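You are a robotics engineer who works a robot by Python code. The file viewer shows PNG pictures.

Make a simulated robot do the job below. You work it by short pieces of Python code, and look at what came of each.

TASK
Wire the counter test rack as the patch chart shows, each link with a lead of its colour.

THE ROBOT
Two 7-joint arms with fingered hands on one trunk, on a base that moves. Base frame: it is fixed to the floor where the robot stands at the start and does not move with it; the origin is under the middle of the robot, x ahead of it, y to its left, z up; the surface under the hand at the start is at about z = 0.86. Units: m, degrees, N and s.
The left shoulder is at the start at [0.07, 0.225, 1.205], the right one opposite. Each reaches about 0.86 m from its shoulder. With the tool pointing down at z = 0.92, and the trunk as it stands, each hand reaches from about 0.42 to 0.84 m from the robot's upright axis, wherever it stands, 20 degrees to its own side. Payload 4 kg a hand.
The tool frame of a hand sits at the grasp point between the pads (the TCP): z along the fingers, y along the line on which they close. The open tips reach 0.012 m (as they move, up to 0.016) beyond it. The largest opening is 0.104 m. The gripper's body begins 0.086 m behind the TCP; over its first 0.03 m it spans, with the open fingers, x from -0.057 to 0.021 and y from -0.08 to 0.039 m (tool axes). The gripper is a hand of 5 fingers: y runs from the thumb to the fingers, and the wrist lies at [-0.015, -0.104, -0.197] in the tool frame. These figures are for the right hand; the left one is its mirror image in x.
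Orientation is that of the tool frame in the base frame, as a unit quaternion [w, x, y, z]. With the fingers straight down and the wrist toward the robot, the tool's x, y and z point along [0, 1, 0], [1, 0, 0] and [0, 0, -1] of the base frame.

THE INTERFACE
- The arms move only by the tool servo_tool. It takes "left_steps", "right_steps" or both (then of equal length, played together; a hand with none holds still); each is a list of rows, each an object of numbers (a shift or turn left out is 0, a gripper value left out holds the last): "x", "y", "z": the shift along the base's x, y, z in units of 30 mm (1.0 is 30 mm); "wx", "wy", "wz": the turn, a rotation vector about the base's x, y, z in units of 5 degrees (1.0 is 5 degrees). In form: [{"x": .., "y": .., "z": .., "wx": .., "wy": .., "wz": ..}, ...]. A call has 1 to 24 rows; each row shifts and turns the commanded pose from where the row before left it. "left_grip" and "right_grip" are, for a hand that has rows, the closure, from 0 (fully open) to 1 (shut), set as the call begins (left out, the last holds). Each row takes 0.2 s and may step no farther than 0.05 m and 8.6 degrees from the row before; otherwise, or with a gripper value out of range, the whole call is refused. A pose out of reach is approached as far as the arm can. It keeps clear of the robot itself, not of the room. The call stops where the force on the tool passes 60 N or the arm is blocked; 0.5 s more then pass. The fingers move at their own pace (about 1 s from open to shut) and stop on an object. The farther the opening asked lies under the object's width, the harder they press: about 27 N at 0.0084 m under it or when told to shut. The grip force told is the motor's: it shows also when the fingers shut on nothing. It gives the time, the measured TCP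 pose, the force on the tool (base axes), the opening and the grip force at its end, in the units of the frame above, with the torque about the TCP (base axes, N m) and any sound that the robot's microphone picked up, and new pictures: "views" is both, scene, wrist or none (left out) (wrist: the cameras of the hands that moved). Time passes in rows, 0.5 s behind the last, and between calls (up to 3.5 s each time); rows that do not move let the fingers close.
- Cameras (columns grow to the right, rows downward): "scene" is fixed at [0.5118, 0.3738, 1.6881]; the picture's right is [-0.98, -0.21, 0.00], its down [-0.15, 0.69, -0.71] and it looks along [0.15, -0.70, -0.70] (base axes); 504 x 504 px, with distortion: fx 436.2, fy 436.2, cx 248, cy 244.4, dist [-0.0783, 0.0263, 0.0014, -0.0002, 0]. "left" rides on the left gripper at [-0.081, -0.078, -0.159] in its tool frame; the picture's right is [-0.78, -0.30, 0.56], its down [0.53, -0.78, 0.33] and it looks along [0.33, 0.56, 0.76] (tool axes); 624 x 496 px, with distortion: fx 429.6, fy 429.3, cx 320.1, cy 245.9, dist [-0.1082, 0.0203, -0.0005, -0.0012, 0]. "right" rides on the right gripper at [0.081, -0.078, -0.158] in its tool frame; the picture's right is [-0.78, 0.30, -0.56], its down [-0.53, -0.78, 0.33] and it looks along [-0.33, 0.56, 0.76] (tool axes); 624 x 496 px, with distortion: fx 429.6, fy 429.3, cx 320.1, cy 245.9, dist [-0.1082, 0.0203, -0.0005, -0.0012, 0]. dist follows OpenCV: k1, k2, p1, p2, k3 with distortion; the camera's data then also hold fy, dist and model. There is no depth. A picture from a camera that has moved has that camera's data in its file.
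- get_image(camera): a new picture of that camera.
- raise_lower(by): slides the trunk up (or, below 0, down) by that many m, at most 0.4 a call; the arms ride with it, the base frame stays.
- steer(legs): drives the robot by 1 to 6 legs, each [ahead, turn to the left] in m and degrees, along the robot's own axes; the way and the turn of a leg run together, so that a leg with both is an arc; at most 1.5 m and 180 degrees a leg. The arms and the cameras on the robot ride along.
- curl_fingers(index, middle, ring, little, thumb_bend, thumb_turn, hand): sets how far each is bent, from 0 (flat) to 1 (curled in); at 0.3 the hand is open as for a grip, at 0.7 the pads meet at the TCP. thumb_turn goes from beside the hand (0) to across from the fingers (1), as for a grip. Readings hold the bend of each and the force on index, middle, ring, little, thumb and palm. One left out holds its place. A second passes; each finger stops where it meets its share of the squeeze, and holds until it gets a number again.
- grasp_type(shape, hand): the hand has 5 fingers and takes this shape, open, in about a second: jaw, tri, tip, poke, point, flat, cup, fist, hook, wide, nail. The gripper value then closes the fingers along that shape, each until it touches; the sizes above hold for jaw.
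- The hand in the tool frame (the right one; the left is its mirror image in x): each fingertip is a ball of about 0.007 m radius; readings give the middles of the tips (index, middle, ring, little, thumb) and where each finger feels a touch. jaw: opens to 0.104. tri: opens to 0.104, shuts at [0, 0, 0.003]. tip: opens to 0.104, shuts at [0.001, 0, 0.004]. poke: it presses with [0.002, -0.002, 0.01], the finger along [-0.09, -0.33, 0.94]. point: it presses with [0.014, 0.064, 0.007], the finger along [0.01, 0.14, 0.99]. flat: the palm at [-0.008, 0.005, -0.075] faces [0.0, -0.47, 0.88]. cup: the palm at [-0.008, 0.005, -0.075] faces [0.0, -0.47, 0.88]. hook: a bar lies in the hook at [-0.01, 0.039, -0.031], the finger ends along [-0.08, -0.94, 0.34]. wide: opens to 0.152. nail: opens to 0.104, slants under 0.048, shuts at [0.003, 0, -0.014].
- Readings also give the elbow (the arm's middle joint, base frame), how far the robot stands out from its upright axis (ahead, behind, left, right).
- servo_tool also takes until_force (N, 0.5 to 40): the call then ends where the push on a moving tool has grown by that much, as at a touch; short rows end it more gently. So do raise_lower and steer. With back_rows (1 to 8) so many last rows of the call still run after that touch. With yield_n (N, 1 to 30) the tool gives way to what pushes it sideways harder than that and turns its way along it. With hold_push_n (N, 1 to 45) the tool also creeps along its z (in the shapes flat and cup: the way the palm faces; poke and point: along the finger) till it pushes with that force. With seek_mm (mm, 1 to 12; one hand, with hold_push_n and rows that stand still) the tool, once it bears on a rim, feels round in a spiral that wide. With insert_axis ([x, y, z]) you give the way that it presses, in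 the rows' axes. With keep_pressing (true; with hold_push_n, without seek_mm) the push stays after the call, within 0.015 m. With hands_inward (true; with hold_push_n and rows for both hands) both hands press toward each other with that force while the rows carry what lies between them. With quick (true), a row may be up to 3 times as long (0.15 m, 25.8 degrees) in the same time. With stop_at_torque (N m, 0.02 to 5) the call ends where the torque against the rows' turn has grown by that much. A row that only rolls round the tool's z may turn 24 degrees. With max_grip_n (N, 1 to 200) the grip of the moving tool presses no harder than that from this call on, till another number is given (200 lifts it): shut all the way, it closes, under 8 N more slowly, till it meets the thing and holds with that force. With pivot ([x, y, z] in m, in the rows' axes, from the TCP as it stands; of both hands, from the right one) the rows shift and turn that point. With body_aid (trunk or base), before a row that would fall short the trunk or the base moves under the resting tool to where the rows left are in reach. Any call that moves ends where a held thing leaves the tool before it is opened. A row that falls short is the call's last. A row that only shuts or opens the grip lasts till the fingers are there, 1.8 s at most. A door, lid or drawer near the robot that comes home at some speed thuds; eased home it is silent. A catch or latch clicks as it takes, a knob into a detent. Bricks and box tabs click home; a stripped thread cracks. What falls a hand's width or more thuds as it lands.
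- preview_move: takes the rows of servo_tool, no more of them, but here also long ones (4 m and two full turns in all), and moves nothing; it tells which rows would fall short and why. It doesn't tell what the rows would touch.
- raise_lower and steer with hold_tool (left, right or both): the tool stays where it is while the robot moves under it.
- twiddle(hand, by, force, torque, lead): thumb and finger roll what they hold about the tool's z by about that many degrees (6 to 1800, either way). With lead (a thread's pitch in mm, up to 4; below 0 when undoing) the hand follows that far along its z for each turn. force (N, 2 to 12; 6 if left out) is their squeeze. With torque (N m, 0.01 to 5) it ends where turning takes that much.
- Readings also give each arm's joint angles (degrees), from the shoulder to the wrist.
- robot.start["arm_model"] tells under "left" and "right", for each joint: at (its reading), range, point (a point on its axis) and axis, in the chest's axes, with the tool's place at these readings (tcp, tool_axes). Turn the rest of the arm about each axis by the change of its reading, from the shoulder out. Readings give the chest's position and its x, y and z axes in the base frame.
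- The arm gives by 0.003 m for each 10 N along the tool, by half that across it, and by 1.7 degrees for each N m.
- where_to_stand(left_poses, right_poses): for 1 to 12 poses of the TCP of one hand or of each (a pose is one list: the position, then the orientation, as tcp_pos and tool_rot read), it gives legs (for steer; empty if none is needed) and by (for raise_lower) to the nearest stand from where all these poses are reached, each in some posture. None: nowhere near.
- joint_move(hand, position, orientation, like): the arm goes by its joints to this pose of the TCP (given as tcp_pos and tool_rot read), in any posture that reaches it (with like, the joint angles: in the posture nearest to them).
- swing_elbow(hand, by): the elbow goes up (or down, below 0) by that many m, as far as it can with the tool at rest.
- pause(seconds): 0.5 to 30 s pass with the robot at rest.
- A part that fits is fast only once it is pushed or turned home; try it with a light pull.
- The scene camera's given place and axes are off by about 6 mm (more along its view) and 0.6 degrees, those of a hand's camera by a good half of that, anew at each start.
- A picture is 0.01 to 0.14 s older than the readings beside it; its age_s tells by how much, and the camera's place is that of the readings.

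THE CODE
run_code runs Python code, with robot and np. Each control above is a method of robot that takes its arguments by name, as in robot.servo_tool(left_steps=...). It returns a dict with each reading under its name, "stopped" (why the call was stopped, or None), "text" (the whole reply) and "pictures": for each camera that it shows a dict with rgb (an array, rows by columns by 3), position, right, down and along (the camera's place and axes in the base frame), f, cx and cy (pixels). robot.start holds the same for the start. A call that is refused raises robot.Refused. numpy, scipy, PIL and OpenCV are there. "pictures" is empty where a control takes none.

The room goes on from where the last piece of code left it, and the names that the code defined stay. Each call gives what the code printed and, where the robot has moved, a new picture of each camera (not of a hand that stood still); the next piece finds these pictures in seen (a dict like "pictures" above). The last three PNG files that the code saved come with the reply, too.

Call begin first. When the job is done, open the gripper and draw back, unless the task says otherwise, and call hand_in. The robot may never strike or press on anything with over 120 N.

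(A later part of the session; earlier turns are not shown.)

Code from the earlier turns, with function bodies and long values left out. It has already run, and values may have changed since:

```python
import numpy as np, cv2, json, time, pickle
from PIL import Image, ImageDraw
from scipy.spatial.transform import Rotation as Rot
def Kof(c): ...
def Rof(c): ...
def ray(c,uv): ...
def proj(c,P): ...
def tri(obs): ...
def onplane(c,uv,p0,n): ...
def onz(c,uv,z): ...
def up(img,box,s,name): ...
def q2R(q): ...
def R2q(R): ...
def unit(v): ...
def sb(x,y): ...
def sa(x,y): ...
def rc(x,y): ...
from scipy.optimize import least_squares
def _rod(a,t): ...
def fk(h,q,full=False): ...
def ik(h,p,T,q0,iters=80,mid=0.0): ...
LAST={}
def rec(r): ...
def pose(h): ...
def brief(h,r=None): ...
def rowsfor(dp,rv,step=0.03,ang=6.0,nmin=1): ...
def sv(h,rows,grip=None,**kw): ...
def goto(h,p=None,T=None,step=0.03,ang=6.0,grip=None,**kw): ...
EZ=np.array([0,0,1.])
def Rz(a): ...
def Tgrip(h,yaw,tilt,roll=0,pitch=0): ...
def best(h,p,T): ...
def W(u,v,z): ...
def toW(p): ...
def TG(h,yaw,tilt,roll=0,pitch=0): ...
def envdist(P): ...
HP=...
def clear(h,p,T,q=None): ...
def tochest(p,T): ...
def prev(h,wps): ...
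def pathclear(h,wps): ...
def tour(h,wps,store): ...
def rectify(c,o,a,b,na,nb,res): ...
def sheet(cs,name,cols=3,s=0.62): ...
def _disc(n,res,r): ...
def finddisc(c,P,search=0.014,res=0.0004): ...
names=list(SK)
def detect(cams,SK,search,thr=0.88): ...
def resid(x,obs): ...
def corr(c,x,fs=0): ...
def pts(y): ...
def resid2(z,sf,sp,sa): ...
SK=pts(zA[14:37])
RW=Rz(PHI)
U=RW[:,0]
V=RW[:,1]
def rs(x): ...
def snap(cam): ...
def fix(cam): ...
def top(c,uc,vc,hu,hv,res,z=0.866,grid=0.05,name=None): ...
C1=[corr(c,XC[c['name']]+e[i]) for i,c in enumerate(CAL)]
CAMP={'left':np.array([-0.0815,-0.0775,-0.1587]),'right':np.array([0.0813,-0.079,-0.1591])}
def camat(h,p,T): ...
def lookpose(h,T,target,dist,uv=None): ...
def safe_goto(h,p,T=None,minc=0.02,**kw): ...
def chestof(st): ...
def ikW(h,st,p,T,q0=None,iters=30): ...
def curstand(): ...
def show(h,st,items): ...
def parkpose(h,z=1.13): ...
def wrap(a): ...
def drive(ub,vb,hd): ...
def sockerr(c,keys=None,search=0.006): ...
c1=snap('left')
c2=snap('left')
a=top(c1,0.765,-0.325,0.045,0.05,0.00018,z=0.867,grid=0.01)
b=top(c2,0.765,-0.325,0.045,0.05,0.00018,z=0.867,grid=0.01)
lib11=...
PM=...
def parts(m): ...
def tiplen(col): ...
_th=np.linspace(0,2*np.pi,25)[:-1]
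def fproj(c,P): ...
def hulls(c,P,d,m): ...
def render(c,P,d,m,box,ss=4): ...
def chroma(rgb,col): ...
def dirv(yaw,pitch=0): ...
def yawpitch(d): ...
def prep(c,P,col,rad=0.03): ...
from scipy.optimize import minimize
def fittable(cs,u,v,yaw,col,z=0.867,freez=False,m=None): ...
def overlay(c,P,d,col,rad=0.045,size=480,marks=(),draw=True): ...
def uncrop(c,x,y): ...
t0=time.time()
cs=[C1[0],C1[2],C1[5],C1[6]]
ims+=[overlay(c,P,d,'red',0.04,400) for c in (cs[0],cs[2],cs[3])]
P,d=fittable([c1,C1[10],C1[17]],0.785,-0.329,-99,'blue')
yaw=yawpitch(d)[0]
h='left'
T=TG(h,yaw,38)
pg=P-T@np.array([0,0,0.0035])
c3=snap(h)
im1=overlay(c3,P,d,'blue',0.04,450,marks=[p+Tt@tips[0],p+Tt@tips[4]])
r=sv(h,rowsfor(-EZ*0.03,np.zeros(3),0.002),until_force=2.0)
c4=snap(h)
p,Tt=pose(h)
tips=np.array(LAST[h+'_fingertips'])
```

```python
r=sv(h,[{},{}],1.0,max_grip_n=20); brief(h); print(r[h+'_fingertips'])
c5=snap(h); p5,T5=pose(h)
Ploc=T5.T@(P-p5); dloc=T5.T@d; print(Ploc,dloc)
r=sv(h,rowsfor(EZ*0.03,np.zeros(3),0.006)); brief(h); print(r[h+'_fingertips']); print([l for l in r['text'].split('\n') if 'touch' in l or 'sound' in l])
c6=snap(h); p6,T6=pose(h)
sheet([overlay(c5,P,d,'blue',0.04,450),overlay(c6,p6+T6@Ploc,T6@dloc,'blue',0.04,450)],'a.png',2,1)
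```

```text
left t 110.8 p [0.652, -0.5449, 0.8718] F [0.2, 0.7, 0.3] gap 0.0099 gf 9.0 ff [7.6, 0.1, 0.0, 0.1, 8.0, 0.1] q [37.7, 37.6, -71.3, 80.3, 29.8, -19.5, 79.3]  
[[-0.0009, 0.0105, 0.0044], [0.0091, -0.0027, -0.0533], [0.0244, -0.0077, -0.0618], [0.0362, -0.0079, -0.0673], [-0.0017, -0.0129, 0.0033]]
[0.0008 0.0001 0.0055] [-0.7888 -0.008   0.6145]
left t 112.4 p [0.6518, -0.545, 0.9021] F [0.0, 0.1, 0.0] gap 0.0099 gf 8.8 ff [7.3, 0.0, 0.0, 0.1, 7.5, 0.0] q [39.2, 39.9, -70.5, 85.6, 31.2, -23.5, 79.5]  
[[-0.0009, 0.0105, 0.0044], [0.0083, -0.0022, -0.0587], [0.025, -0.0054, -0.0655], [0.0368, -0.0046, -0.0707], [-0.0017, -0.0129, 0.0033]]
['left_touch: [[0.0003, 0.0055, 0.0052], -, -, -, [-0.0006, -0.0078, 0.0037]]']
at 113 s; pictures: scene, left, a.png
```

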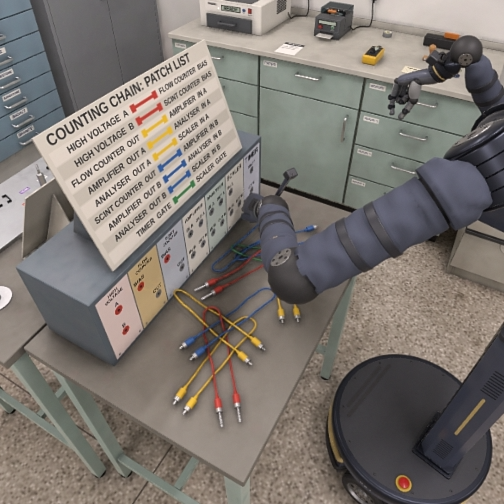

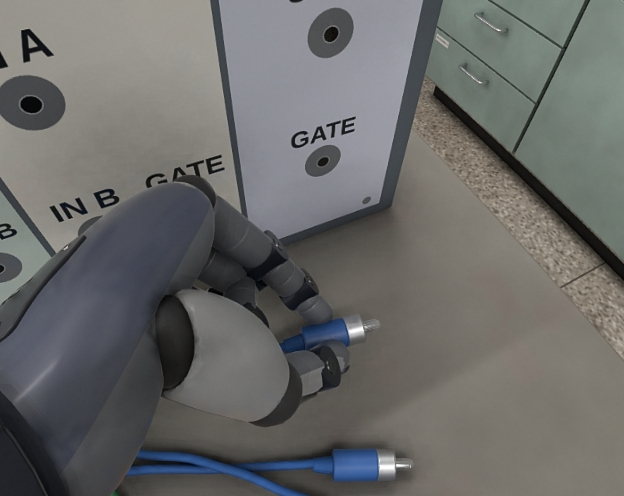

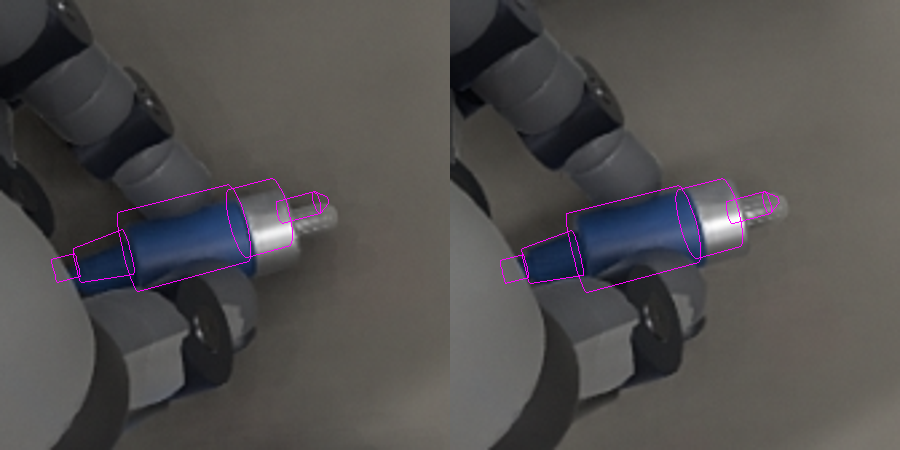

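```python
r=sv(h,[{},{},{}],1.0,max_grip_n=200); brief(h); print(r[h+'_fingertips'],r[h+'_bend']); print(r['text'])
```

```text
left t 115.3 p [0.6518, -0.5452, 0.9018] F [0.5, -0.1, 0.3] gap 0.0091 gf 12.1 ff [9.3, 0.1, 0.0, 0.0, 9.9, 0.1] q [39.2, 39.9, -70.5, 85.6, 31.2, -23.4, 79.5]  
[[-0.002, 0.0097, 0.0046], [0.0083, -0.0022, -0.0587], [0.0255, -0.004, -0.0651], [0.0368, -0.0046, -0.0707], [-0.0017, -0.0129, 0.0033]] [0.68, 1.0, 1.0, 1.0, 0.66, 1.0]
time_s: 115.3
left_tcp_pos: [0.6518, -0.5452, 0.9018]
left_tool_rot: [0.17, 0.805, 0.497, -0.277]
left_force: [0.5, -0.1, 0.3]
left_mean force: [-0.03, -0.21, -0.33]
left_torque: [0.01, 0.0, -0.02]
left_finger_gap: 0.0091
left_finger_force: 12.1
left_shape: tip
left_bend: [0.68, 1.0, 1.0, 1.0, 0.66, 1.0]
left_finger forces: [9.3, 0.1, 0.0, 0.0, 9.9, 0.1]
left_fingertips: [[-0.002, 0.0097, 0.0046], [0.0083, -0.0022, -0.0587], [0.0255, -0.004, -0.0651], [0.0368, -0.0046, -0.0707], [-0.0017, -0.0129, 0.0033]]
left_touch: [[-0.0012, 0.0067, 0.0053], -, -, -, [0.0001, -0.0074, 0.0035]]
left_joint angles: [39.2, 39.9, -70.5, 85.6, 31.2, -23.4, 79.5]
left_elbow: [0.5334, -0.1002, 1.1509]
right_tcp_pos: [0.3425, -0.7617, 1.1282]
right_tool_rot: [-0.053, 0.906, 0.403, 0.121]
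right_force: [-0.3, -0.7, 0.3]
right_mean force: [-0.06, 0.02, 0.2]
right_torque: [0.0, 0.04, 0.05]
right_finger_gap: 0.0127
right_finger_force: 0.1
right_shape: tip
right_bend: [0.64, 0.93, 0.95, 0.96, 0.65, 1.0]
right_finger forces: [0.0, 0.1, 0.0, 0.1, 0.0, 0.0]
right_fingertips: [[0.0008, 0.0144, 0.0036], [-0.0089, -0.0037, -0.0472], [-0.0249, -0.0068, -0.0547], [-0.0365, -0.0079, -0.0623], [0.0003, -0.0148, 0.0028]]
right_joint angles: [10.4, 33.9, 1.8, 140.2, 36.9, -102.5, 43.6]
right_elbow: [0.009, -0.7486, 1.0897]
left joints allow a turn about the tool's z of: [100.0, -150.0]
trunk travel left (down, up): [-0.85, 0.09]
robot x, y, heading: [0.106, -0.3262, -32.2]
stands out: [0.616, 0.27, 0.499, 0.485]
chest position: [0.1068, -0.3292, 1.3526]
chest axes: [[0.8469, -0.5318, -0.0001], [0.5318, 0.8469, 0.0], [0.0001, -0.0001, 1.0]]
at 115 s; pictures: scene
```

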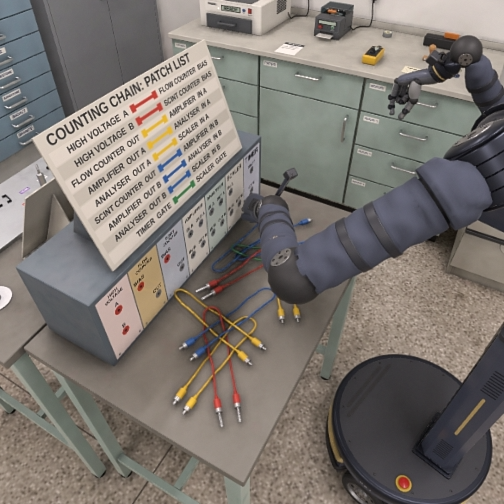

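```python
lib12=r'''
HELD={}
def held(h):
    p,T=pose(h);H=HELD[h]; return p+T@H['P'],T@H['d']
def toolfor(h,Pw,dw,Tnom):
    """tool pose that puts the held plug at Pw along dw, nearest to Tnom"""
    H=HELD[h];d0=Tnom@H['d'];ax=np.cross(d0,dw);s=np.linalg.norm(ax)
    T=Rot.from_rotvec(ax/max(s,1e-9)*np.arctan2(s,d0@dw)).as_matrix()@Tnom
    return Pw-T@H['P'],T
def handpts(h,p,T):
    H=np.vstack([HP,[[0,0.015,0,0.01],[0,-0.015,0,0.01],[0,0.03,-0.03,0.012],[0,-0.035,-0.03,0.012]]])
    if h=='left': H[:,0]*=-1
    return p+H[:,:3]@T.T,H[:,3]
def handdist(pa,Ta,ha,pb,Tb,hb):
    A,ra=handpts(ha,pa,Ta);B,rb=handpts(hb,pb,Tb); return float((np.linalg.norm(A[:,None]-B[None],axis=2)-ra[:,None]-rb[None]).min())
def findview(h,target,want,other,n=3000,top_=5,dists=(0.26,0.34)):
    rg=np.random.default_rng(1);s=1 if h=='right' else -1;c=[];oh='left' if h=='right' else 'right'
    for i in range(n):
        a=(s*rg.uniform(40,170),rg.uniform(0,90),rg.uniform(-70,30));T=TG(h,*a);ds=rg.uniform(*dists)
        uv=(rg.uniform(90,330),rg.uniform(70,330))
        if uv[0]>250 and uv[1]>190: continue
        if h=='left': uv=(630-uv[0],uv[1])
        p=lookpose(h,T,target,ds,uv);cp=p+T@CAMP[h];sc=unit(target-cp)@unit(want)
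        if sc<0.8: continue
        cl=clear(h,p,T)
        if cl[0]<0.06 or cl[1:].min()<0.04 or envdist(p)[0].min()<0.06: continue
        if min(handdist(p,T,h,po,To,oh) for po,To in other)<0.05: continue
        c.append((sc-ds*0.5,a,ds,uv,p,T))
    c.sort(key=lambda a:-a[0]);out=[]
    for e in c[:25]:
        m,q=ikW(h,curstand(),e[4],e[5])
        if m>12 and clear(h,e[4],e[5],q).min()>0.03:
            out.append((e[4],e[5]));print(round(e[0],3),np.round(e[1]),round(e[2],3),np.round(e[3]),toW(e[4]),toW(e[4]+e[5]@CAMP[h]),int(m),np.round(q))
            if len(out)>=top_: break
    return out
'''
open('lib12.py','w').write(lib12); exec(lib12)
HELD['left']=dict(P=Ploc+np.array([-0.0008,-0.0005,0.0005]),d=dloc,col='blue')
k='NOUTB'
Tn=TG('left',0,38,25)
pp,Tp=toolfor('left',SK[k]-U*(0.027+0.03),U,Tn)
safe_goto('left',W(0.775,-0.29,0.94),TG('left',-70,38,5),step=0.015,ang=5)
safe_goto('left',pp,Tp,step=0.015,ang=5); brief('left'); print(clear('left',pp+U*0.04,Tp))
vs=findview('right',SK[k]-U*0.025,V+0.2*U-0.1*EZ,[(pp,Tp),(pp+U*0.04,Tp)])
```

```text
left t 120.5 p [0.7048, -0.4326, 0.9278] F [0.9, 0.5, 0.0] gap 0.0089 gf 12.2 ff [10.2, 0.0, 0.0, 0.1, 10.4, 0.0] q [16.8, 18.7, -30.5, 97.9, -8.1, -92.8, 152.6]  
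[0.0631 0.0372 0.0523]
0.701 [119.  65.  22.] 0.337 [273.  82.] [ 0.7207 -0.3629  0.9562] [ 0.7561 -0.4683  1.1169] 29 [ 50.   7. -55.  40. 103. -71.  -1.]
0.674 [118.  15. -15.] 0.337 [124.  75.] [ 0.7924 -0.4219  0.9406] [ 0.6668 -0.4447  1.0885] 42 [ 44.  20. -58.  71.  70. -35. -12.]
0.672 [99. 64. 11.] 0.329 [252. 164.] [ 0.7254 -0.3256  0.9492] [ 0.6933 -0.4394  1.1047] 41 [ 41.  18. -65.  68. 104. -35.  13.]
at 121 s; pictures: scene, left
```

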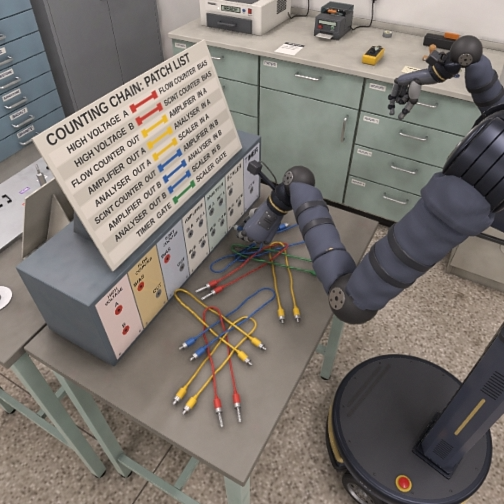

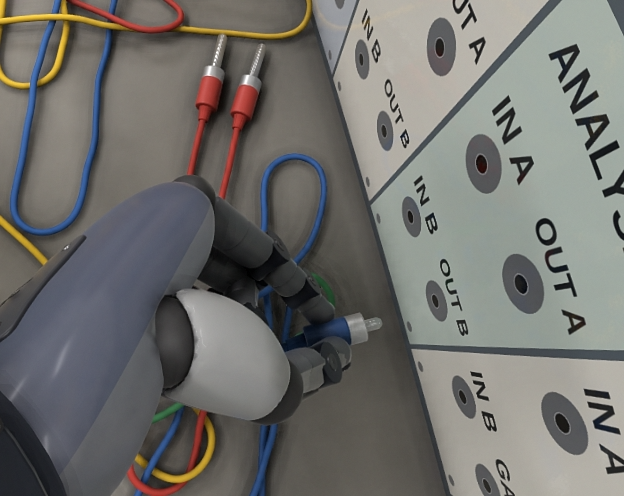

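```python
pv,Tv=vs[0]
safe_goto('right',pv+W(-0.04,-0.12,0.1),Tv); safe_goto('right',pv,Tv); sv('right',[{}]); brief('right')
cl=snap('left'); cr=snap('right')
print(sockerr(cl)); print(sockerr(cr))
P,d=held('left')
sheet([overlay(cl,P,d,'blue',0.04,520,marks=[SK[k]]),overlay(cr,P,d,'blue',0.04,520,marks=[SK[k]])],'a.png',2,1)
```

```text
right t 125.8 p [0.5795, -0.5608, 0.9558] F [0.2, -0.4, -0.1] gap 0.0127 gf 0.0 ff [0.0, 0.0, 0.0, 0.0, 0.1, 0.0] q [43.9, -0.1, -28.2, 40.0, 77.1, -81.0, -1.2]  
{'AINB': array([ 2.0638, -3.3736]), 'AOUTB': array([ 1.1888, -3.3211]), 'NINA': array([ 0.2409, -2.1202]), 'NINB': array([ 0.3147, -3.2174]), 'NOUTA': array([-0.4979, -2.012 ]), 'NOUTB': array([-0.4026, -3.1712]), 'CINA': array([-1.2579, -2.0218]), 'CINB': array([-1.2695, -3.0766])}
{'SOUT': array([ 1.0713, -2.1356]), 'AINB': array([ 1.1077, -2.0891]), 'AOUTB': array([ 1.1893, -1.9342]), 'NINB': array([ 1.1369, -1.9171]), 'NOUTB': array([ 1.0158, -1.9715]), 'CINB': array([ 0.8457, -1.9993]), 'CGATE': array([ 0.7284, -2.0022]), 'TGATE': array([ 0.299 , -2.0053])}
at 126 s; pictures: scene, right, a.png
```

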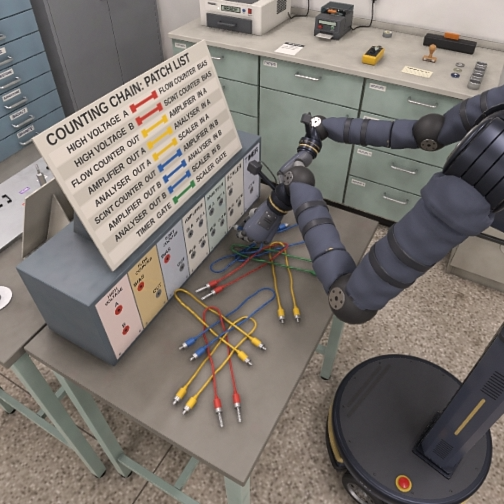

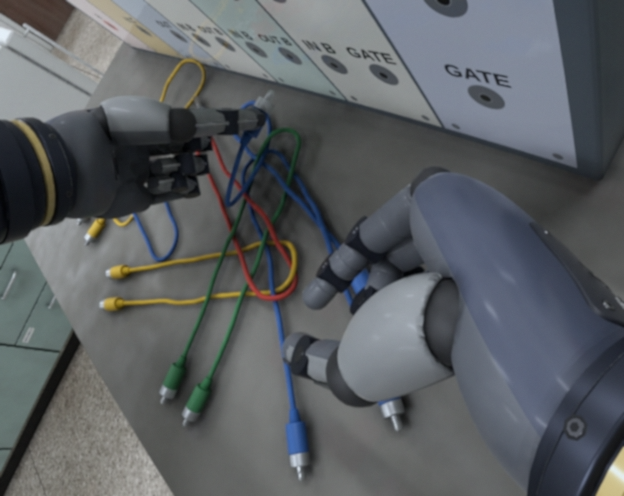

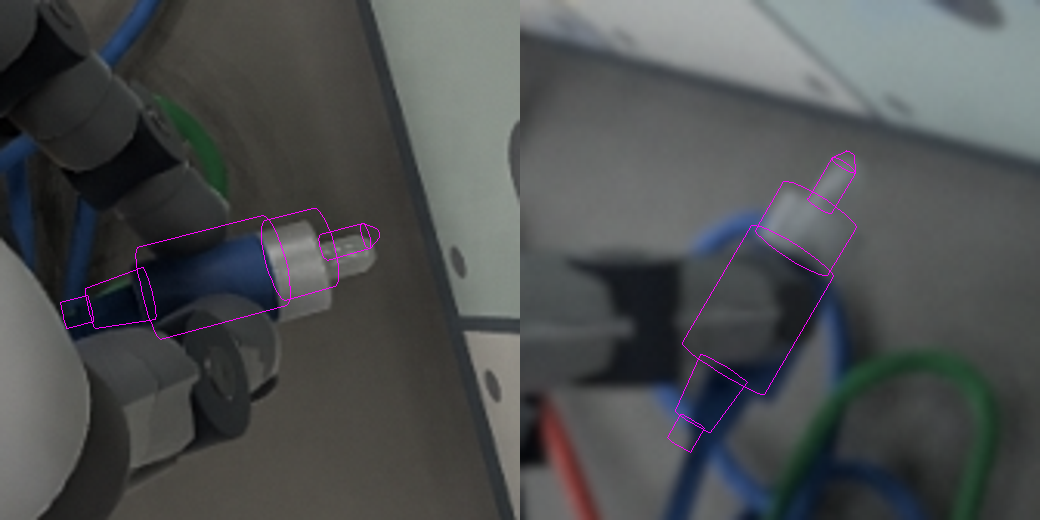

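```python
lib13=r'''
PM['s']['rp']=0.0024; PM['r']['rp']=0.0025
USED=set()
def anchor(c,verbose=True):
    ob=[]
    for k in names:
        if k in USED: continue
        uv=proj(c,SK[k])[0]
        if not(8<uv[0]<c['rgb'].shape[1]-8 and 8<uv[1]<488) or (SK[k]-c['position'])@c['along']<0.05: continue
        P,s=finddisc(c,SK[k],0.007)
        if s>0.92: ob.append((SK[k],proj(c,P)[0]))
    if not ob:
        if verbose: print(c['name'],'no anchors')
        d=dict(c); d['shift']=np.zeros(3); d['n']=0; return d
    A=np.array([o[0] for o in ob]);B=np.array([o[1] for o in ob])
    def f(x):
        cc=corr(c,x);cc.pop('_R',None); return np.r_[((fproj(cc,A)-B)/0.15).ravel(),x[:3]/0.0012,x[3:]/0.001]
    r=least_squares(f,np.zeros(6),x_scale=0.001,loss='soft_l1');d=corr(c,r.x);d.pop('_R',None)
    Rd=Rof(d)@Rof(c).T
    if 'tcp' in c: d['shift']=d['position']+Rd@(c['tcp']-c['position'])-c['tcp']
    else: d['shift']=d['position']-c['position']
    d['n']=len(ob)
    if verbose: print(c['name'],'anchors',len(ob),'rms %.2f'%(np.sqrt((r.fun[:-6]**2).mean())*0.15),'shift mm',toW(d['shift'])*1000)
    return d
from scipy.ndimage import map_coordinates
def contour(c,P,d,m):
    """sample points (3D) and tangents (3D) of the plug's visible edges, with weights"""
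    w=c['position']-P;wp=w-(w@d)*d;dist=np.linalg.norm(wp);e1=wp/dist;e2=np.cross(d,e1);h=m['L']/2;pts=[];tg=[];wt=[]
    def side(s0,s1,r0,r1,n,k):
        for sg in (1,-1):
            t=np.linspace(0,1,n);r=r0+(r1-r0)*t;sn=r/dist
            pts.append(P+np.outer(s0+(s1-s0)*t,d)+np.outer(r*sn,e1)+np.outer(sg*r*np.sqrt(1-sn**2),e2));tg.append(np.tile(d,(n,1)));wt.append(np.full(n,k))
    def arc(s,r,n,k,far=False,lim=75):
        a=np.radians(np.linspace(-lim,lim,n))+(np.pi if far else 0)
        pts.append(P+s*d+r*(np.outer(np.cos(a),e1)+np.outer(np.sin(a),e2)));tg.append(np.outer(-np.sin(a),e1)+np.outer(np.cos(a),e2));wt.append(np.full(n,k))
    f=h+m['lc'];t=f+m['lp'];sc=w@d
    side(-h+0.001,h-0.001,m['rb'],m['rb'],14,0.7);side(h+0.001,f-0.001,m['rc'],m['rc'],8,1);side(f+0.002,t-m['rp'],m['rp'],m['rp'],int(m['lp']*900),1)
    side(-h-0.008,-h-0.002,0.0031,0.0038,6,0.7)
    arc(h,m['rb'] if sc<h else m['rc'],14,1);arc(f,m['rc'],14,1);arc(-h,m['rb'],10,0.7)
    if sc>f: arc(f,m['rc'],12,0.7,True)
    if sc<-h: arc(-h,m['rb'],10,0.5,True)
    C=P+(t-m['rp'])*d;vw=unit(c['position']-C);dd=unit(d-(d@vw)*vw);ee=np.cross(vw,dd);a=np.radians(np.linspace(-70,70,7))
    pts.append(C+m['rp']*(np.outer(np.cos(a),dd)+np.outer(np.sin(a),ee)));tg.append(np.outer(-np.sin(a),dd)+np.outer(np.cos(a),ee));wt.append(np.full(7,1.0))
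    return np.vstack(pts),np.vstack(tg),np.concatenate(wt)
def grads(c,sg):
    key='_g%.1f'%sg
    if key not in c:
        f=np.sqrt(np.asarray(c['rgb'],np.float32)+5);f=cv2.GaussianBlur(f,(0,0),sg)
        c[key]=(cv2.Sobel(f,cv2.CV_32F,1,0)/8,cv2.Sobel(f,cv2.CV_32F,0,1)/8)
    return c[key]
def edgescore(c,P,d,m,sg):
    X,Tg,w=contour(c,P,d,m);uv=fproj(c,X);t=fproj(c,X+Tg*1e-4)-uv;t/=np.linalg.norm(t,axis=1)[:,None]+1e-12
    gx,gy=grads(c,sg);x=np.clip(uv[:,0],0,gx.shape[1]-1.001);y=np.clip(uv[:,1],0,gx.shape[0]-1.001);i=x.astype(int);j=y.astype(int);a=(x-i)[:,None];b=(y-j)[:,None]
    bl=lambda g:g[j,i]*(1-a)*(1-b)+g[j,i+1]*a*(1-b)+g[j+1,i]*(1-a)*b+g[j+1,i+1]*a*b
    GX,GY=bl(gx),bl(gy);gn=np.linalg.norm(GX*t[:,1:2]-GY*t[:,0:1],axis=1);gt=np.linalg.norm(GX*t[:,0:1]+GY*t[:,1:2],axis=1)
    g=np.maximum(gn-0.7*gt,0)
    return float((w*np.log1p(g/0.12)).sum())
def fitplug(cs,P0,d0,col,sp=0.003,sa=8,starts=10,prior=None):
    m=PM['r' if col=='red' else 's'];a=unit(np.cross(d0,[0.01,0,1]));b=np.cross(d0,a);rg=np.random.default_rng(0)
    def un(x): return P0+(d0*x[0]+a*x[1]+b*x[2])/1000,unit(d0+(a*x[3]+b*x[4])*0.05)
    def cost(x,sg):
        P,d=un(x); return -sum(edgescore(c,P,d,m,sg) for c in cs)+2*((x[:3]/1000/sp)**2).sum()+2*((np.degrees(x[3:]*0.05)/sa)**2).sum()+(prior(P,d) if prior else 0)
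    res=[]
    for i in range(starts):
        x=np.zeros(5) if i==0 else rg.normal(size=5)*np.r_[[sp*500]*3,[np.radians(sa)*10]*2]
        for sg,s in ((1.5,1.0),(0.7,0.4)):
            r=minimize(cost,x,args=(sg,),method='Nelder-Mead',options=dict(initial_simplex=np.vstack([x,x+np.eye(5)*s]),xatol=0.03,fatol=0.05));x=r.x
        res.append((r.fun,x))
    res.sort(key=lambda e:e[0]);P,d=un(res[0][1])
    return P,d,[round(-e[0]) for e in res[:4]]
'''
open('lib13.py','w').write(lib13); exec(lib13)
t0=time.time()
al=anchor(cl); ar=anchor(cr)
P0,d0=held('left'); P0=P0+al['shift']
P,d,sc=fitplug([al,ar],P0,d0,'blue'); print('stereo',toW(P-P0)*1000,yawpitch(d),sc,'tip rel socket',toW(P+d*0.027-SK[k])*1000,time.time()-t0)
P1,d1,sc=fitplug([al],P0,d0,'blue'); print('mono',toW(P1-P0)*1000,yawpitch(d1),sc,'tip rel socket',toW(P1+d1*0.027-SK[k])*1000)
sheet([overlay(al,P,d,'blue',0.035,520,marks=[SK[k]]),overlay(ar,P,d,'blue',0.035,520,marks=[SK[k]])],'a.png',2,1)
```

```text
left anchors 5 rms 0.04 shift mm [ 1.5959  0.3499 -0.299 ]
right anchors 7 rms 0.07 shift mm [0.6022 0.1737 0.8349]
stereo [-2.2282 -2.025   1.1185] (-0.8888468582576624, 5.04393225230123) [331, 331, 331, 331] tip rel socket [-30.216   -3.0114   1.7086] 10.868630170822144
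mono [-2.0833 -2.129   0.7201] (-0.5090243363507272, 6.959097555992003) [187, 187, 186, 186] tip rel socket [-30.1633  -2.9363   2.2077]
at 126 s; pictures: a.png
```

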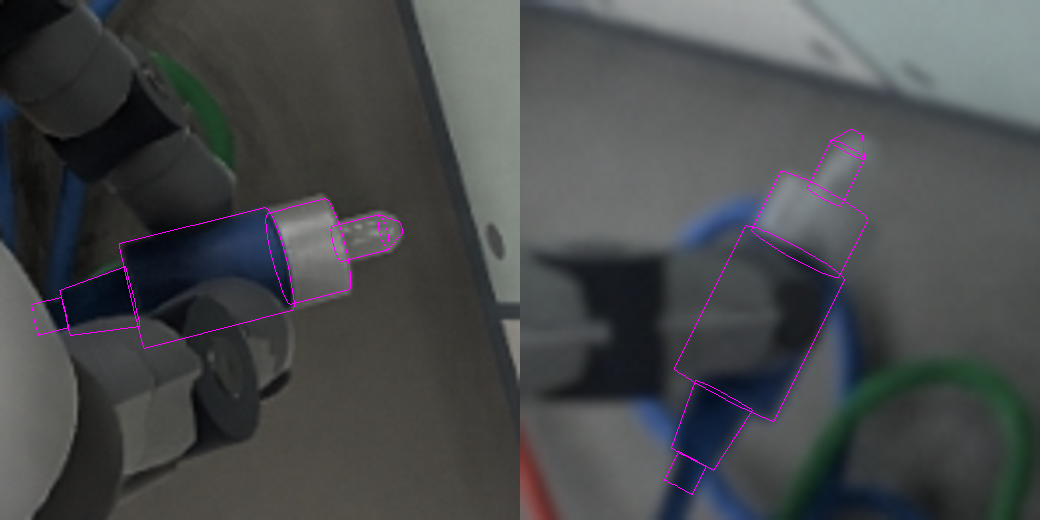

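```python
lib14=r'''
def other(h): return 'left' if h=='right' else 'right'
def measure(h,k=None,stereo=True,starts=5,sp=0.003,sa=8,name='a.png',size=400):
    cs=[anchor(snap(h))]
    if stereo: cs.append(anchor(snap(other(h))))
    P0,d0=held(h);sh=cs[0]['shift'];P0=P0+sh;col=HELD[h]['col']
    P,d,sc=fitplug(cs,P0,d0,col,sp=sp,sa=sa,starts=starts)
    p,T=pose(h);HELD[h].update(P=T.T@(P-sh-p),d=T.T@d,shift=sh,Pw=P,dw=d)
    s='fit %s moved %s yaw/pitch %s loc %s'%(sc,np.round(toW(P-P0)*1000,1),np.round(yawpitch(d),1),np.round(HELD[h]['P']*1000,1))
    if k: s+=' TIP-socket %s'%np.round(toW(P+d*tiplen(col)-SK[k])*1000,1)
    print(s)
    ims=[overlay(c,P,d,col,0.035 if col!='red' else 0.045,size,marks=[SK[k]] if k else []) for c in cs]
    if name: sheet(ims,name,len(ims),1)
    HELD[h]['cs']=cs
    return ims
def align(h,k,gap,step=0.01,off=(0,0)):
    H=HELD[h];P,d=H['Pw'],H['dw'];p,T=pose(h);p=p+H['shift']
    ax=np.cross(d,U);s=np.linalg.norm(ax);rv=ax/max(s,1e-9)*np.arctan2(s,d@U)
    Pt=SK[k]-U*(gap+tiplen(H['col']))+V*off[0]+EZ*off[1]
    dp=Pt+Rot.from_rotvec(rv).apply(p-P)-p
    return sv(h,rowsfor(dp,rv,step,3)+[{}])
def extra(r): 
    for l in r['text'].split('\n'):
        if not l.startswith(('left','right','time_s','trunk','robot x','stands','chest')): print('  |',l)
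'''
open('lib14.py','w').write(lib14); exec(lib14)
p,T=pose('left'); HELD['left'].update(P=T.T@(P-al['shift']-p),d=T.T@d,shift=al['shift'],Pw=P,dw=d)
align('left',k,0.005); brief('left')
_=measure('left',k)
```

```text
left t 126.9 p [0.7299, -0.4391, 0.9294] F [0.3, -0.6, 0.4] gap 0.0089 gf 12.3 ff [9.1, 0.1, 0.0, 0.0, 9.3, 0.0] q [22.8, 17.6, -29.2, 90.8, -3.0, -95.1, 149.2]  
left anchors 6 rms 0.14 shift mm [ 0.6639  0.6664 -0.8431]
right anchors 7 rms 0.17 shift mm [0.469  0.0164 1.2641]
fit [350, 349, 349, 349] moved [ 0.3  1.3 -0.3] yaw/pitch [ 0.4 -3.5] loc [ 1.2 -1.5  4.4] TIP-socket [-5.4  0.6 -1.7]
at 127 s; pictures: scene, left, a.png
```

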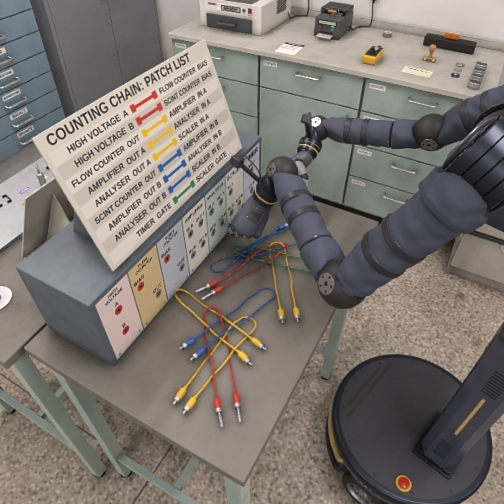

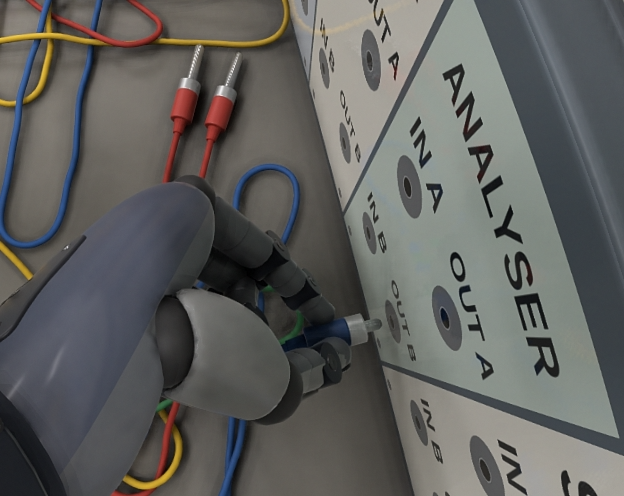

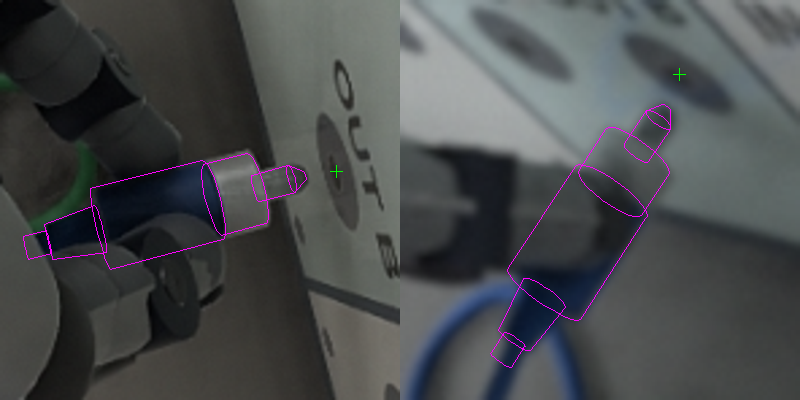

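```python
H=HELD['left']; tip=H['Pw']+H['dw']*0.027; H['dw']=unit(H['dw']+U); H['Pw']=tip-H['dw']*0.027
align('left',k,0.003); p0,_=pose('left'); brief('left')
r=sv('left',rowsfor(U*0.014,np.zeros(3),0.001),until_force=5); brief('left'); extra(r); print(toW(pose('left')[0]-p0)*1000,toW(r['left_force']))
_=measure('left',k)
```

```text
left t 127.3 p [0.7321, -0.4397, 0.9308] F [0.6, 0.4, 0.0] gap 0.009 gf 12.0 ff [8.9, 0.0, 0.0, 0.0, 8.5, 0.0] q [22.4, 17.6, -29.5, 91.1, -4.2, -93.7, 150.2]  
left t 128.9 p [0.7356, -0.4399, 0.9289] F [-0.9, -0.2, -0.4] gap 0.0003 gf 10.5 ff [0.1, 0.0, 0.0, 0.1, 0.0, 0.1] q [22.8, 17.5, -29.4, 90.2, -4.1, -93.1, 150.0] STOP: stopped in row 5 (left hand): the held thing left the tool; the commanded pose is now the measured one
  | stopped in row 5 (left hand): the held thing left the tool; the commanded pose is now the measured one
[ 3.3998  0.8552 -1.9   ] [-0.7991 -0.4598 -0.4   ]
left anchors 3 rms 0.02 shift mm [ 0.9211 -0.6104  0.6279]
right anchors 7 rms 0.14 shift mm [0.496  0.0196 1.2816]
fit [164, 159, 155, 103] moved [-3.   1.  -0.5] yaw/pitch [-1.2 -0.2] loc [ 3.6 -0.2  2.7] TIP-socket [-2.3  0.5  0.4]
at 129 s; pictures: scene, left, a.png
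```

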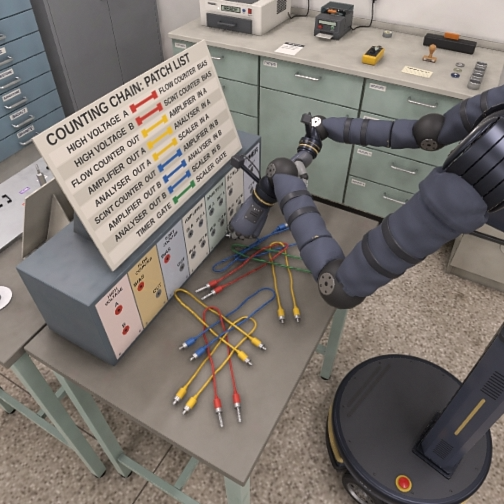

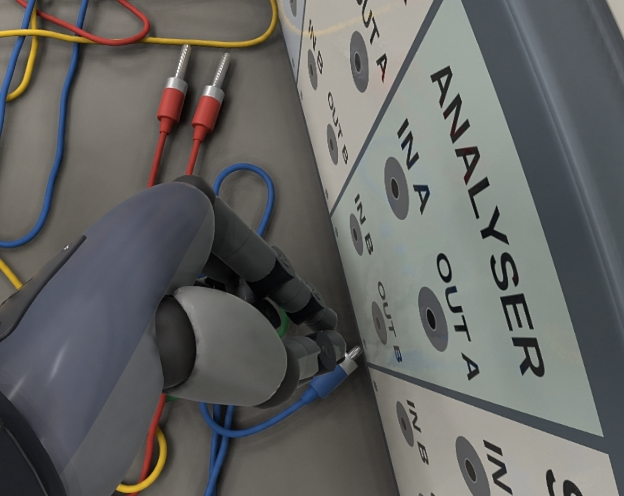

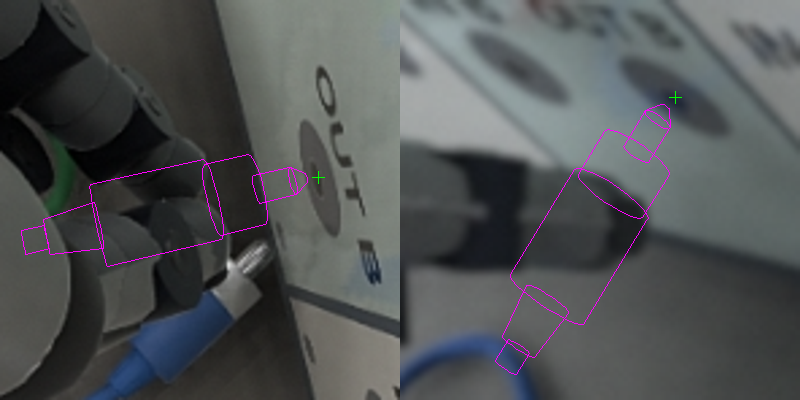

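```python
HELD.pop('left',None)
goto('left',pose('left')[0]+W(-0.06,0,0.04))
safe_goto('right',pose('right')[0]+W(-0.05,-0.12,0.12))
safe_goto('left',W(0.70,-0.05,1.07),TG('left',-90,30))
safe_goto('right',W(0.70,-0.25,1.12),TG('right',90,0))
Tl=TG('left',-130,55,-35)
pl=lookpose('left',Tl,W(0.70,-0.25,1.13),0.30); print(toW(pl),toW(pl+Tl@CAMP['left']),handdist(pl,Tl,'left',*pose('right'),'right'))
safe_goto('left',pl,Tl)
ims=[]
for sh in ('tip','nail','tri'):
    rec(robot.grasp_type(shape=sh,hand='right'))
    for g in (0.75,0.88):
        sv('right',[{}],g); c=snap('left'); p,T=pose('right'); tips=np.array(LAST['right_fingertips'])
        im=Image.fromarray(rectify(c,p+T@np.array([0,0,-0.025]),T[:,1],T[:,2],400,360,0.00025)); D=ImageDraw.Draw(im)
        for t in tips[[0,4]]:
            x,y=200+t[1]/0.00025,180+(t[2]+0.025)/0.00025; D.ellipse([x-3,y-3,x+3,y+3],outline=(0,255,0))
        D.text((5,5),'%s %.2f gap %.4f'%(sh,g,LAST['right_finger_gap']),fill=(255,0,0)); ims.append(np.array(im))
sheet([ims[i] for i in (0,2,4,1,3,5)],'a.png',3,1)
```

```text
[ 0.7215 -0.1184  1.0844] [0.6571 0.0443 1.1692] 0.10899456928747953
at 156 s; pictures: scene, right, left, a.png
```

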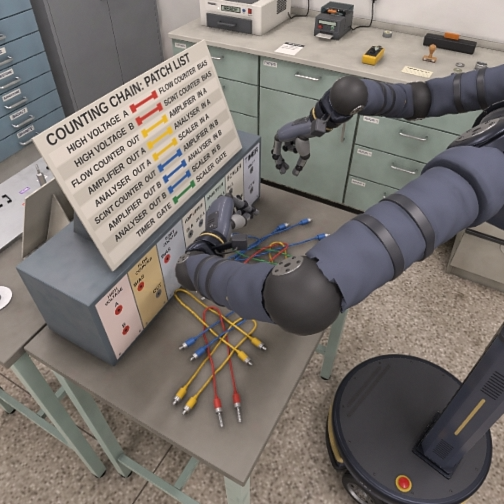

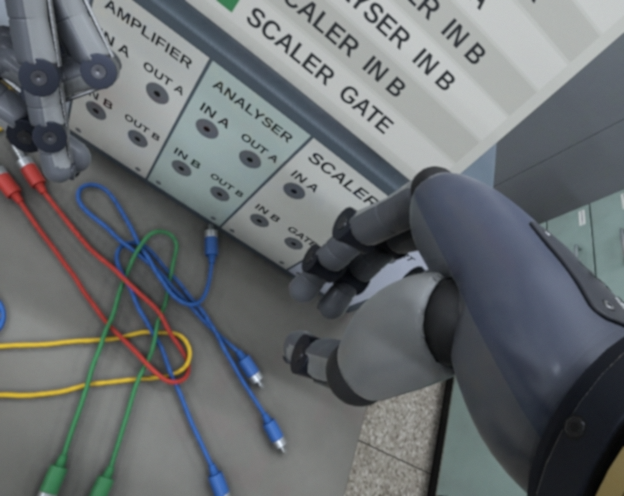

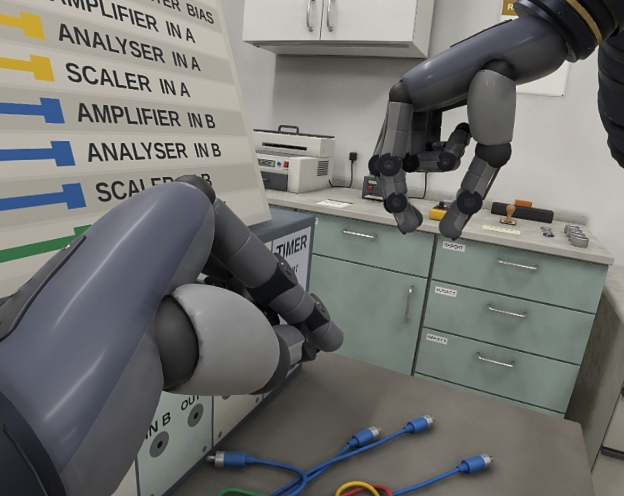

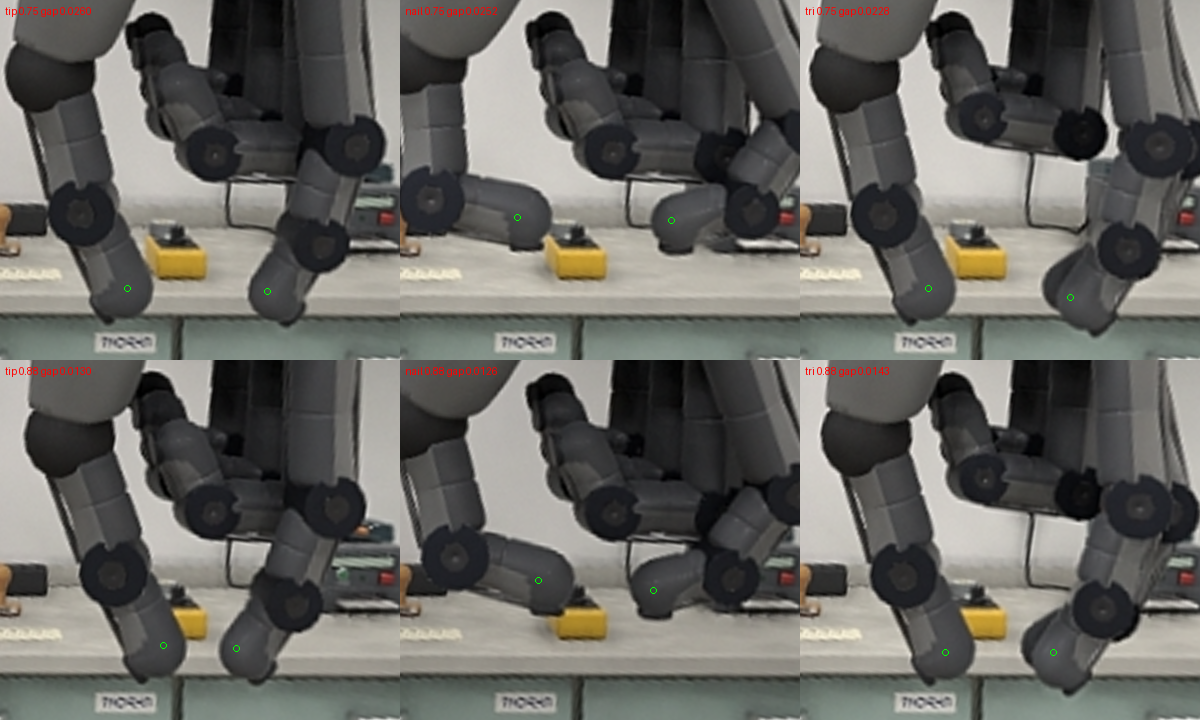

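```python
rec(robot.grasp_type(shape='tip',hand='right'))
safe_goto('right',W(0.62,-0.45,1.12),TG('right',90,10))
sv('left',[{}],0.77)
safe_goto('left',W(0.72,-0.12,1.0),TG('left',-60,35,0))
safe_goto('left',W(0.76,-0.17,0.94),TG('left',-20,35,0)); sv('left',[{}]); brief('left')
c1=anchor(snap('left'))
top(c1,0.80,-0.22,0.07,0.10,0.00025,z=0.867,grid=0.02,name='a.png');
```

```text
left t 169.8 p [0.673, -0.3894, 0.9383] F [1.0, 0.3, -0.7] gap 0.0231 gf 0.1 ff [0.0, 0.0, 0.0, 0.0, 0.0, 0.0] q [1.3, 8.7, -19.4, 107.7, -35.7, -85.9, 113.7]  
left anchors 11 rms 0.04 shift mm [ 0.5687  0.9512 -1.2999]
at 170 s; pictures: scene, right, left, a.png
```

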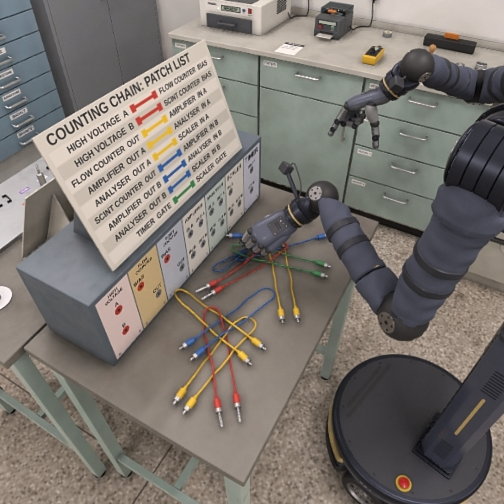

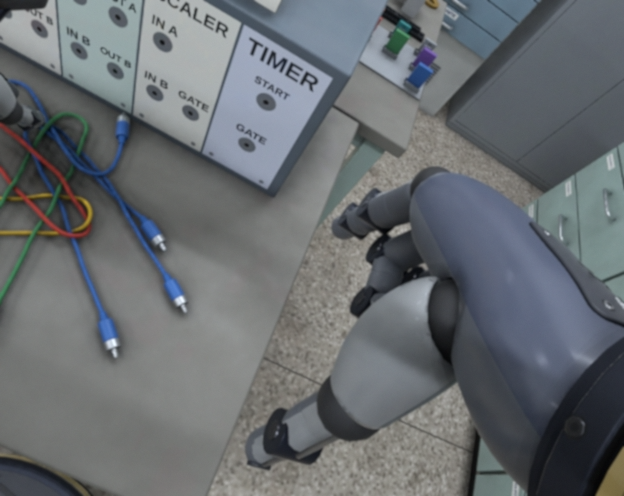

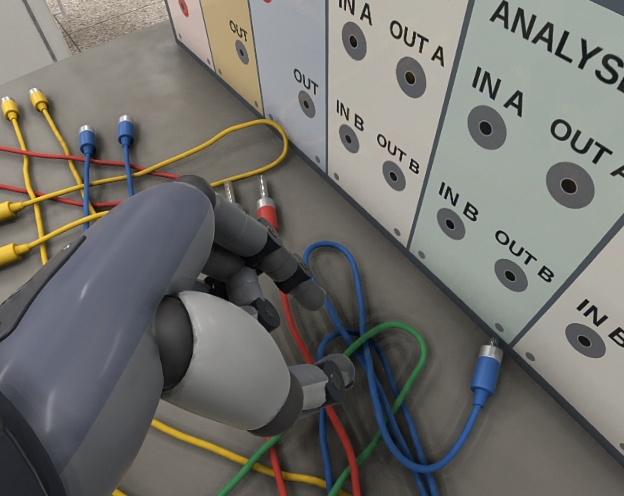

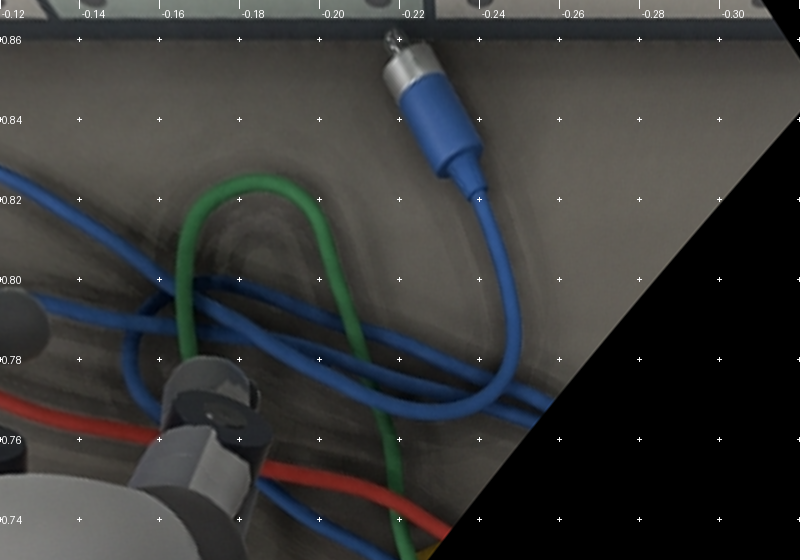

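```python
h='left'
P,d=fittable([c1],0.838,-0.23,27,'blue'); print(toW(P),yawpitch(d))
T=TG(h,12,38); pg=P-T@np.array([0,0,0.0035])-c1['shift']*[1,1,0]-dirv(12)*0.002
print(clear(h,pg,T))
safe_goto(h,pg+W(-0.02,0,0.04),T,minc=0.01); safe_goto(h,pg+EZ*0.012,T,minc=0.01)
r=sv(h,rowsfor(-EZ*0.02,np.zeros(3),0.002),until_force=2.0); brief(h)
def still(h,n=4,grip=None,**kw):
    r=sv(h,[{}]*n,grip,**kw); return toW(r[h+'_mean force'])
def tipsW(h):
    p,T=pose(h); return toW(p+np.array(LAST[h+'_fingertips'])[[0,4]]@T.T)
print(still(h),tipsW(h))
for i in range(3):
    sv(h,rowsfor(-EZ*0.0008,np.zeros(3))); print(still(h),pose(h)[0][2],tipsW(h)[:,2],LAST[h+'_finger forces'])
c2=snap(h); sheet([overlay(c2,P-c1['shift'],d,'blue',0.04,450)],'a.png',1,1)
```

```text
[ 0.8379 -0.2305  0.867 ] (27.79241362970848, 0.0)
[0.0106 0.0205 0.0403]
left t 176.8 p [0.7253, -0.4705, 0.8726] F [0.0, -0.7, 1.4] gap 0.0232 gf 0.1 ff [0.0, 0.0, 0.0, 0.1, 0.6, 0.0] q [33.2, -1.4, -38.0, 52.5, -29.1, -97.9, 160.7] STOP: stopped in row 7 (left hand): the force on the tool changed by as much as was asked; the commanded pose now lies on the row's line, as far along as the tool got
[ 0.1928 -0.1806  0.35  ] [[ 0.8317 -0.2131  0.8696]
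 [ 0.8385 -0.251   0.8705]]
[0.3083 0.2537 2.64  ] 0.8726 [0.8695 0.8705] [0.0, 0.0, 0.0, 0.0, 2.5, 0.1]
[0.1168 0.1623 3.56  ] 0.8726 [0.8695 0.8705] [0.0, 0.1, 0.1, 0.0, 4.6, 0.1]
[0.3428 0.4112 5.16  ] 0.8737 [0.8706 0.8722] [0.0, 0.0, 0.0, 0.0, 5.2, 0.0]
at 183 s; pictures: scene, left, a.png
```

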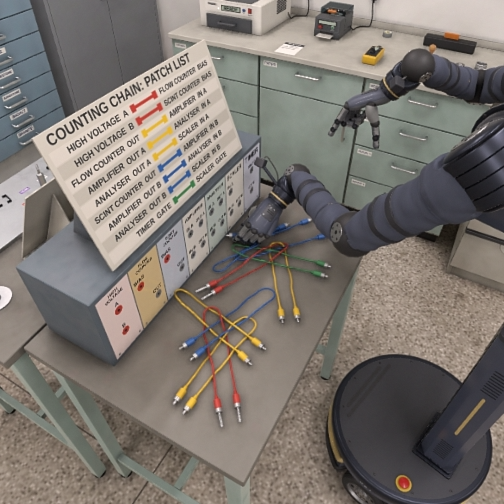

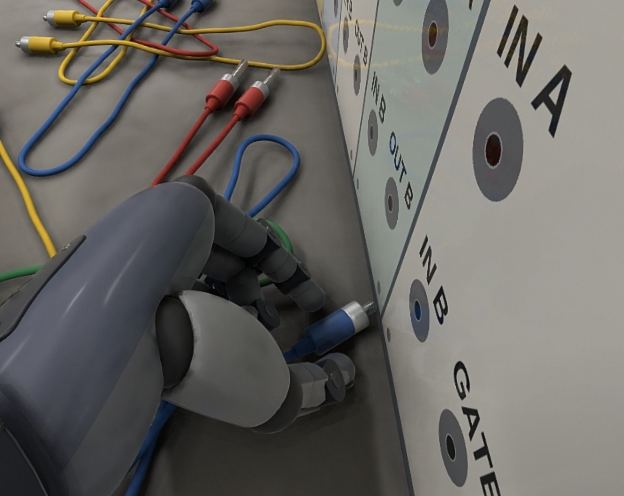

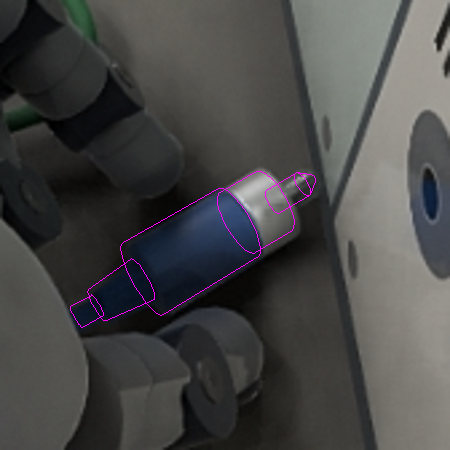

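```python
def rot_about(h,axis,deg,pt,extra_dp=np.zeros(3),ang=2):
    p,T=pose(h); rv=np.radians(deg)*unit(axis); dp=pt+Rot.from_rotvec(rv).apply(p-pt)-p+extra_dp
    return sv(h,rowsfor(dp,rv,0.01,ang))
sv(h,rowsfor(EZ*0.0012,np.zeros(3)))
for i in range(4):
    p,T=pose(h); th=p+T@np.array(LAST[h+'_fingertips'][4])
    rot_about(h,dirv(12),-1.5,th); print(still(h),LAST[h+'_finger forces'],tipsW(h)[:,2])
    if LAST[h+'_finger forces'][0]>0.6: break
r=sv(h,[{}]*4,1.0,max_grip_n=8); brief(h); print(r[h+'_fingertips'],r.get(h+'_touch'),toW(r[h+'_mean force']))
r=sv(h,rowsfor(EZ*0.008,np.zeros(3),0.002)); brief(h); print(r[h+'_fingertips'],r.get(h+'_touch'))
HELD[h]=dict(P=np.array([0.0008,-0.001,0.0045]),d=TG(h,0,38).T@U,col='blue')
_=measure(h,stereo=False,sa=12)
```

```text
[-0.1056 -0.9343  4.17  ] [3.0, 0.0, 0.0, 0.0, 1.3, 0.0] [0.8684 0.87  ]
left t 188.7 p [0.7255, -0.4689, 0.8719] F [-1.2, 0.4, 3.1] gap 0.0081 gf 8.1 ff [9.8, 0.0, 0.0, 0.0, 8.3, 0.0] q [32.3, -0.8, -37.5, 54.3, -28.9, -97.5, 161.0]  
[[-0.0012, 0.0127, 0.0035], [0.0088, -0.0045, -0.0513], [0.0251, -0.0068, -0.0589], [0.036, -0.0081, -0.0648], [-0.0009, -0.0109, 0.0027]] [[-0.0009, 0.009, 0.0064], None, None, None, [0.0014, -0.0052, 0.0042]] [-0.537   0.2091  4.01  ]
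left t 190.1 p [0.7251, -0.4713, 0.8785] F [-1.0, 0.0, -1.1] gap 0.0064 gf 3.6 ff [4.2, 0.1, 0.1, 0.0, 4.1, 0.0] q [32.2, -0.6, -37.4, 55.9, -28.9, -98.6, 160.1]  
[[-0.0008, 0.0132, 0.0052], [0.0073, -0.0033, -0.0548], [0.025, -0.006, -0.0629], [0.0373, -0.0055, -0.0677], [-0.0001, -0.0105, 0.0027]] [[-0.0005, 0.0081, 0.0059], None, None, None, [0.0023, -0.0055, 0.0045]]
left no anchors
fit [164, 164, 164, 152] moved [-0.2  2.7 -1.3] yaw/pitch [14.1 -5.5] loc [1.3 1.8 5.7]
at 190 s; pictures: scene, left, a.png
```

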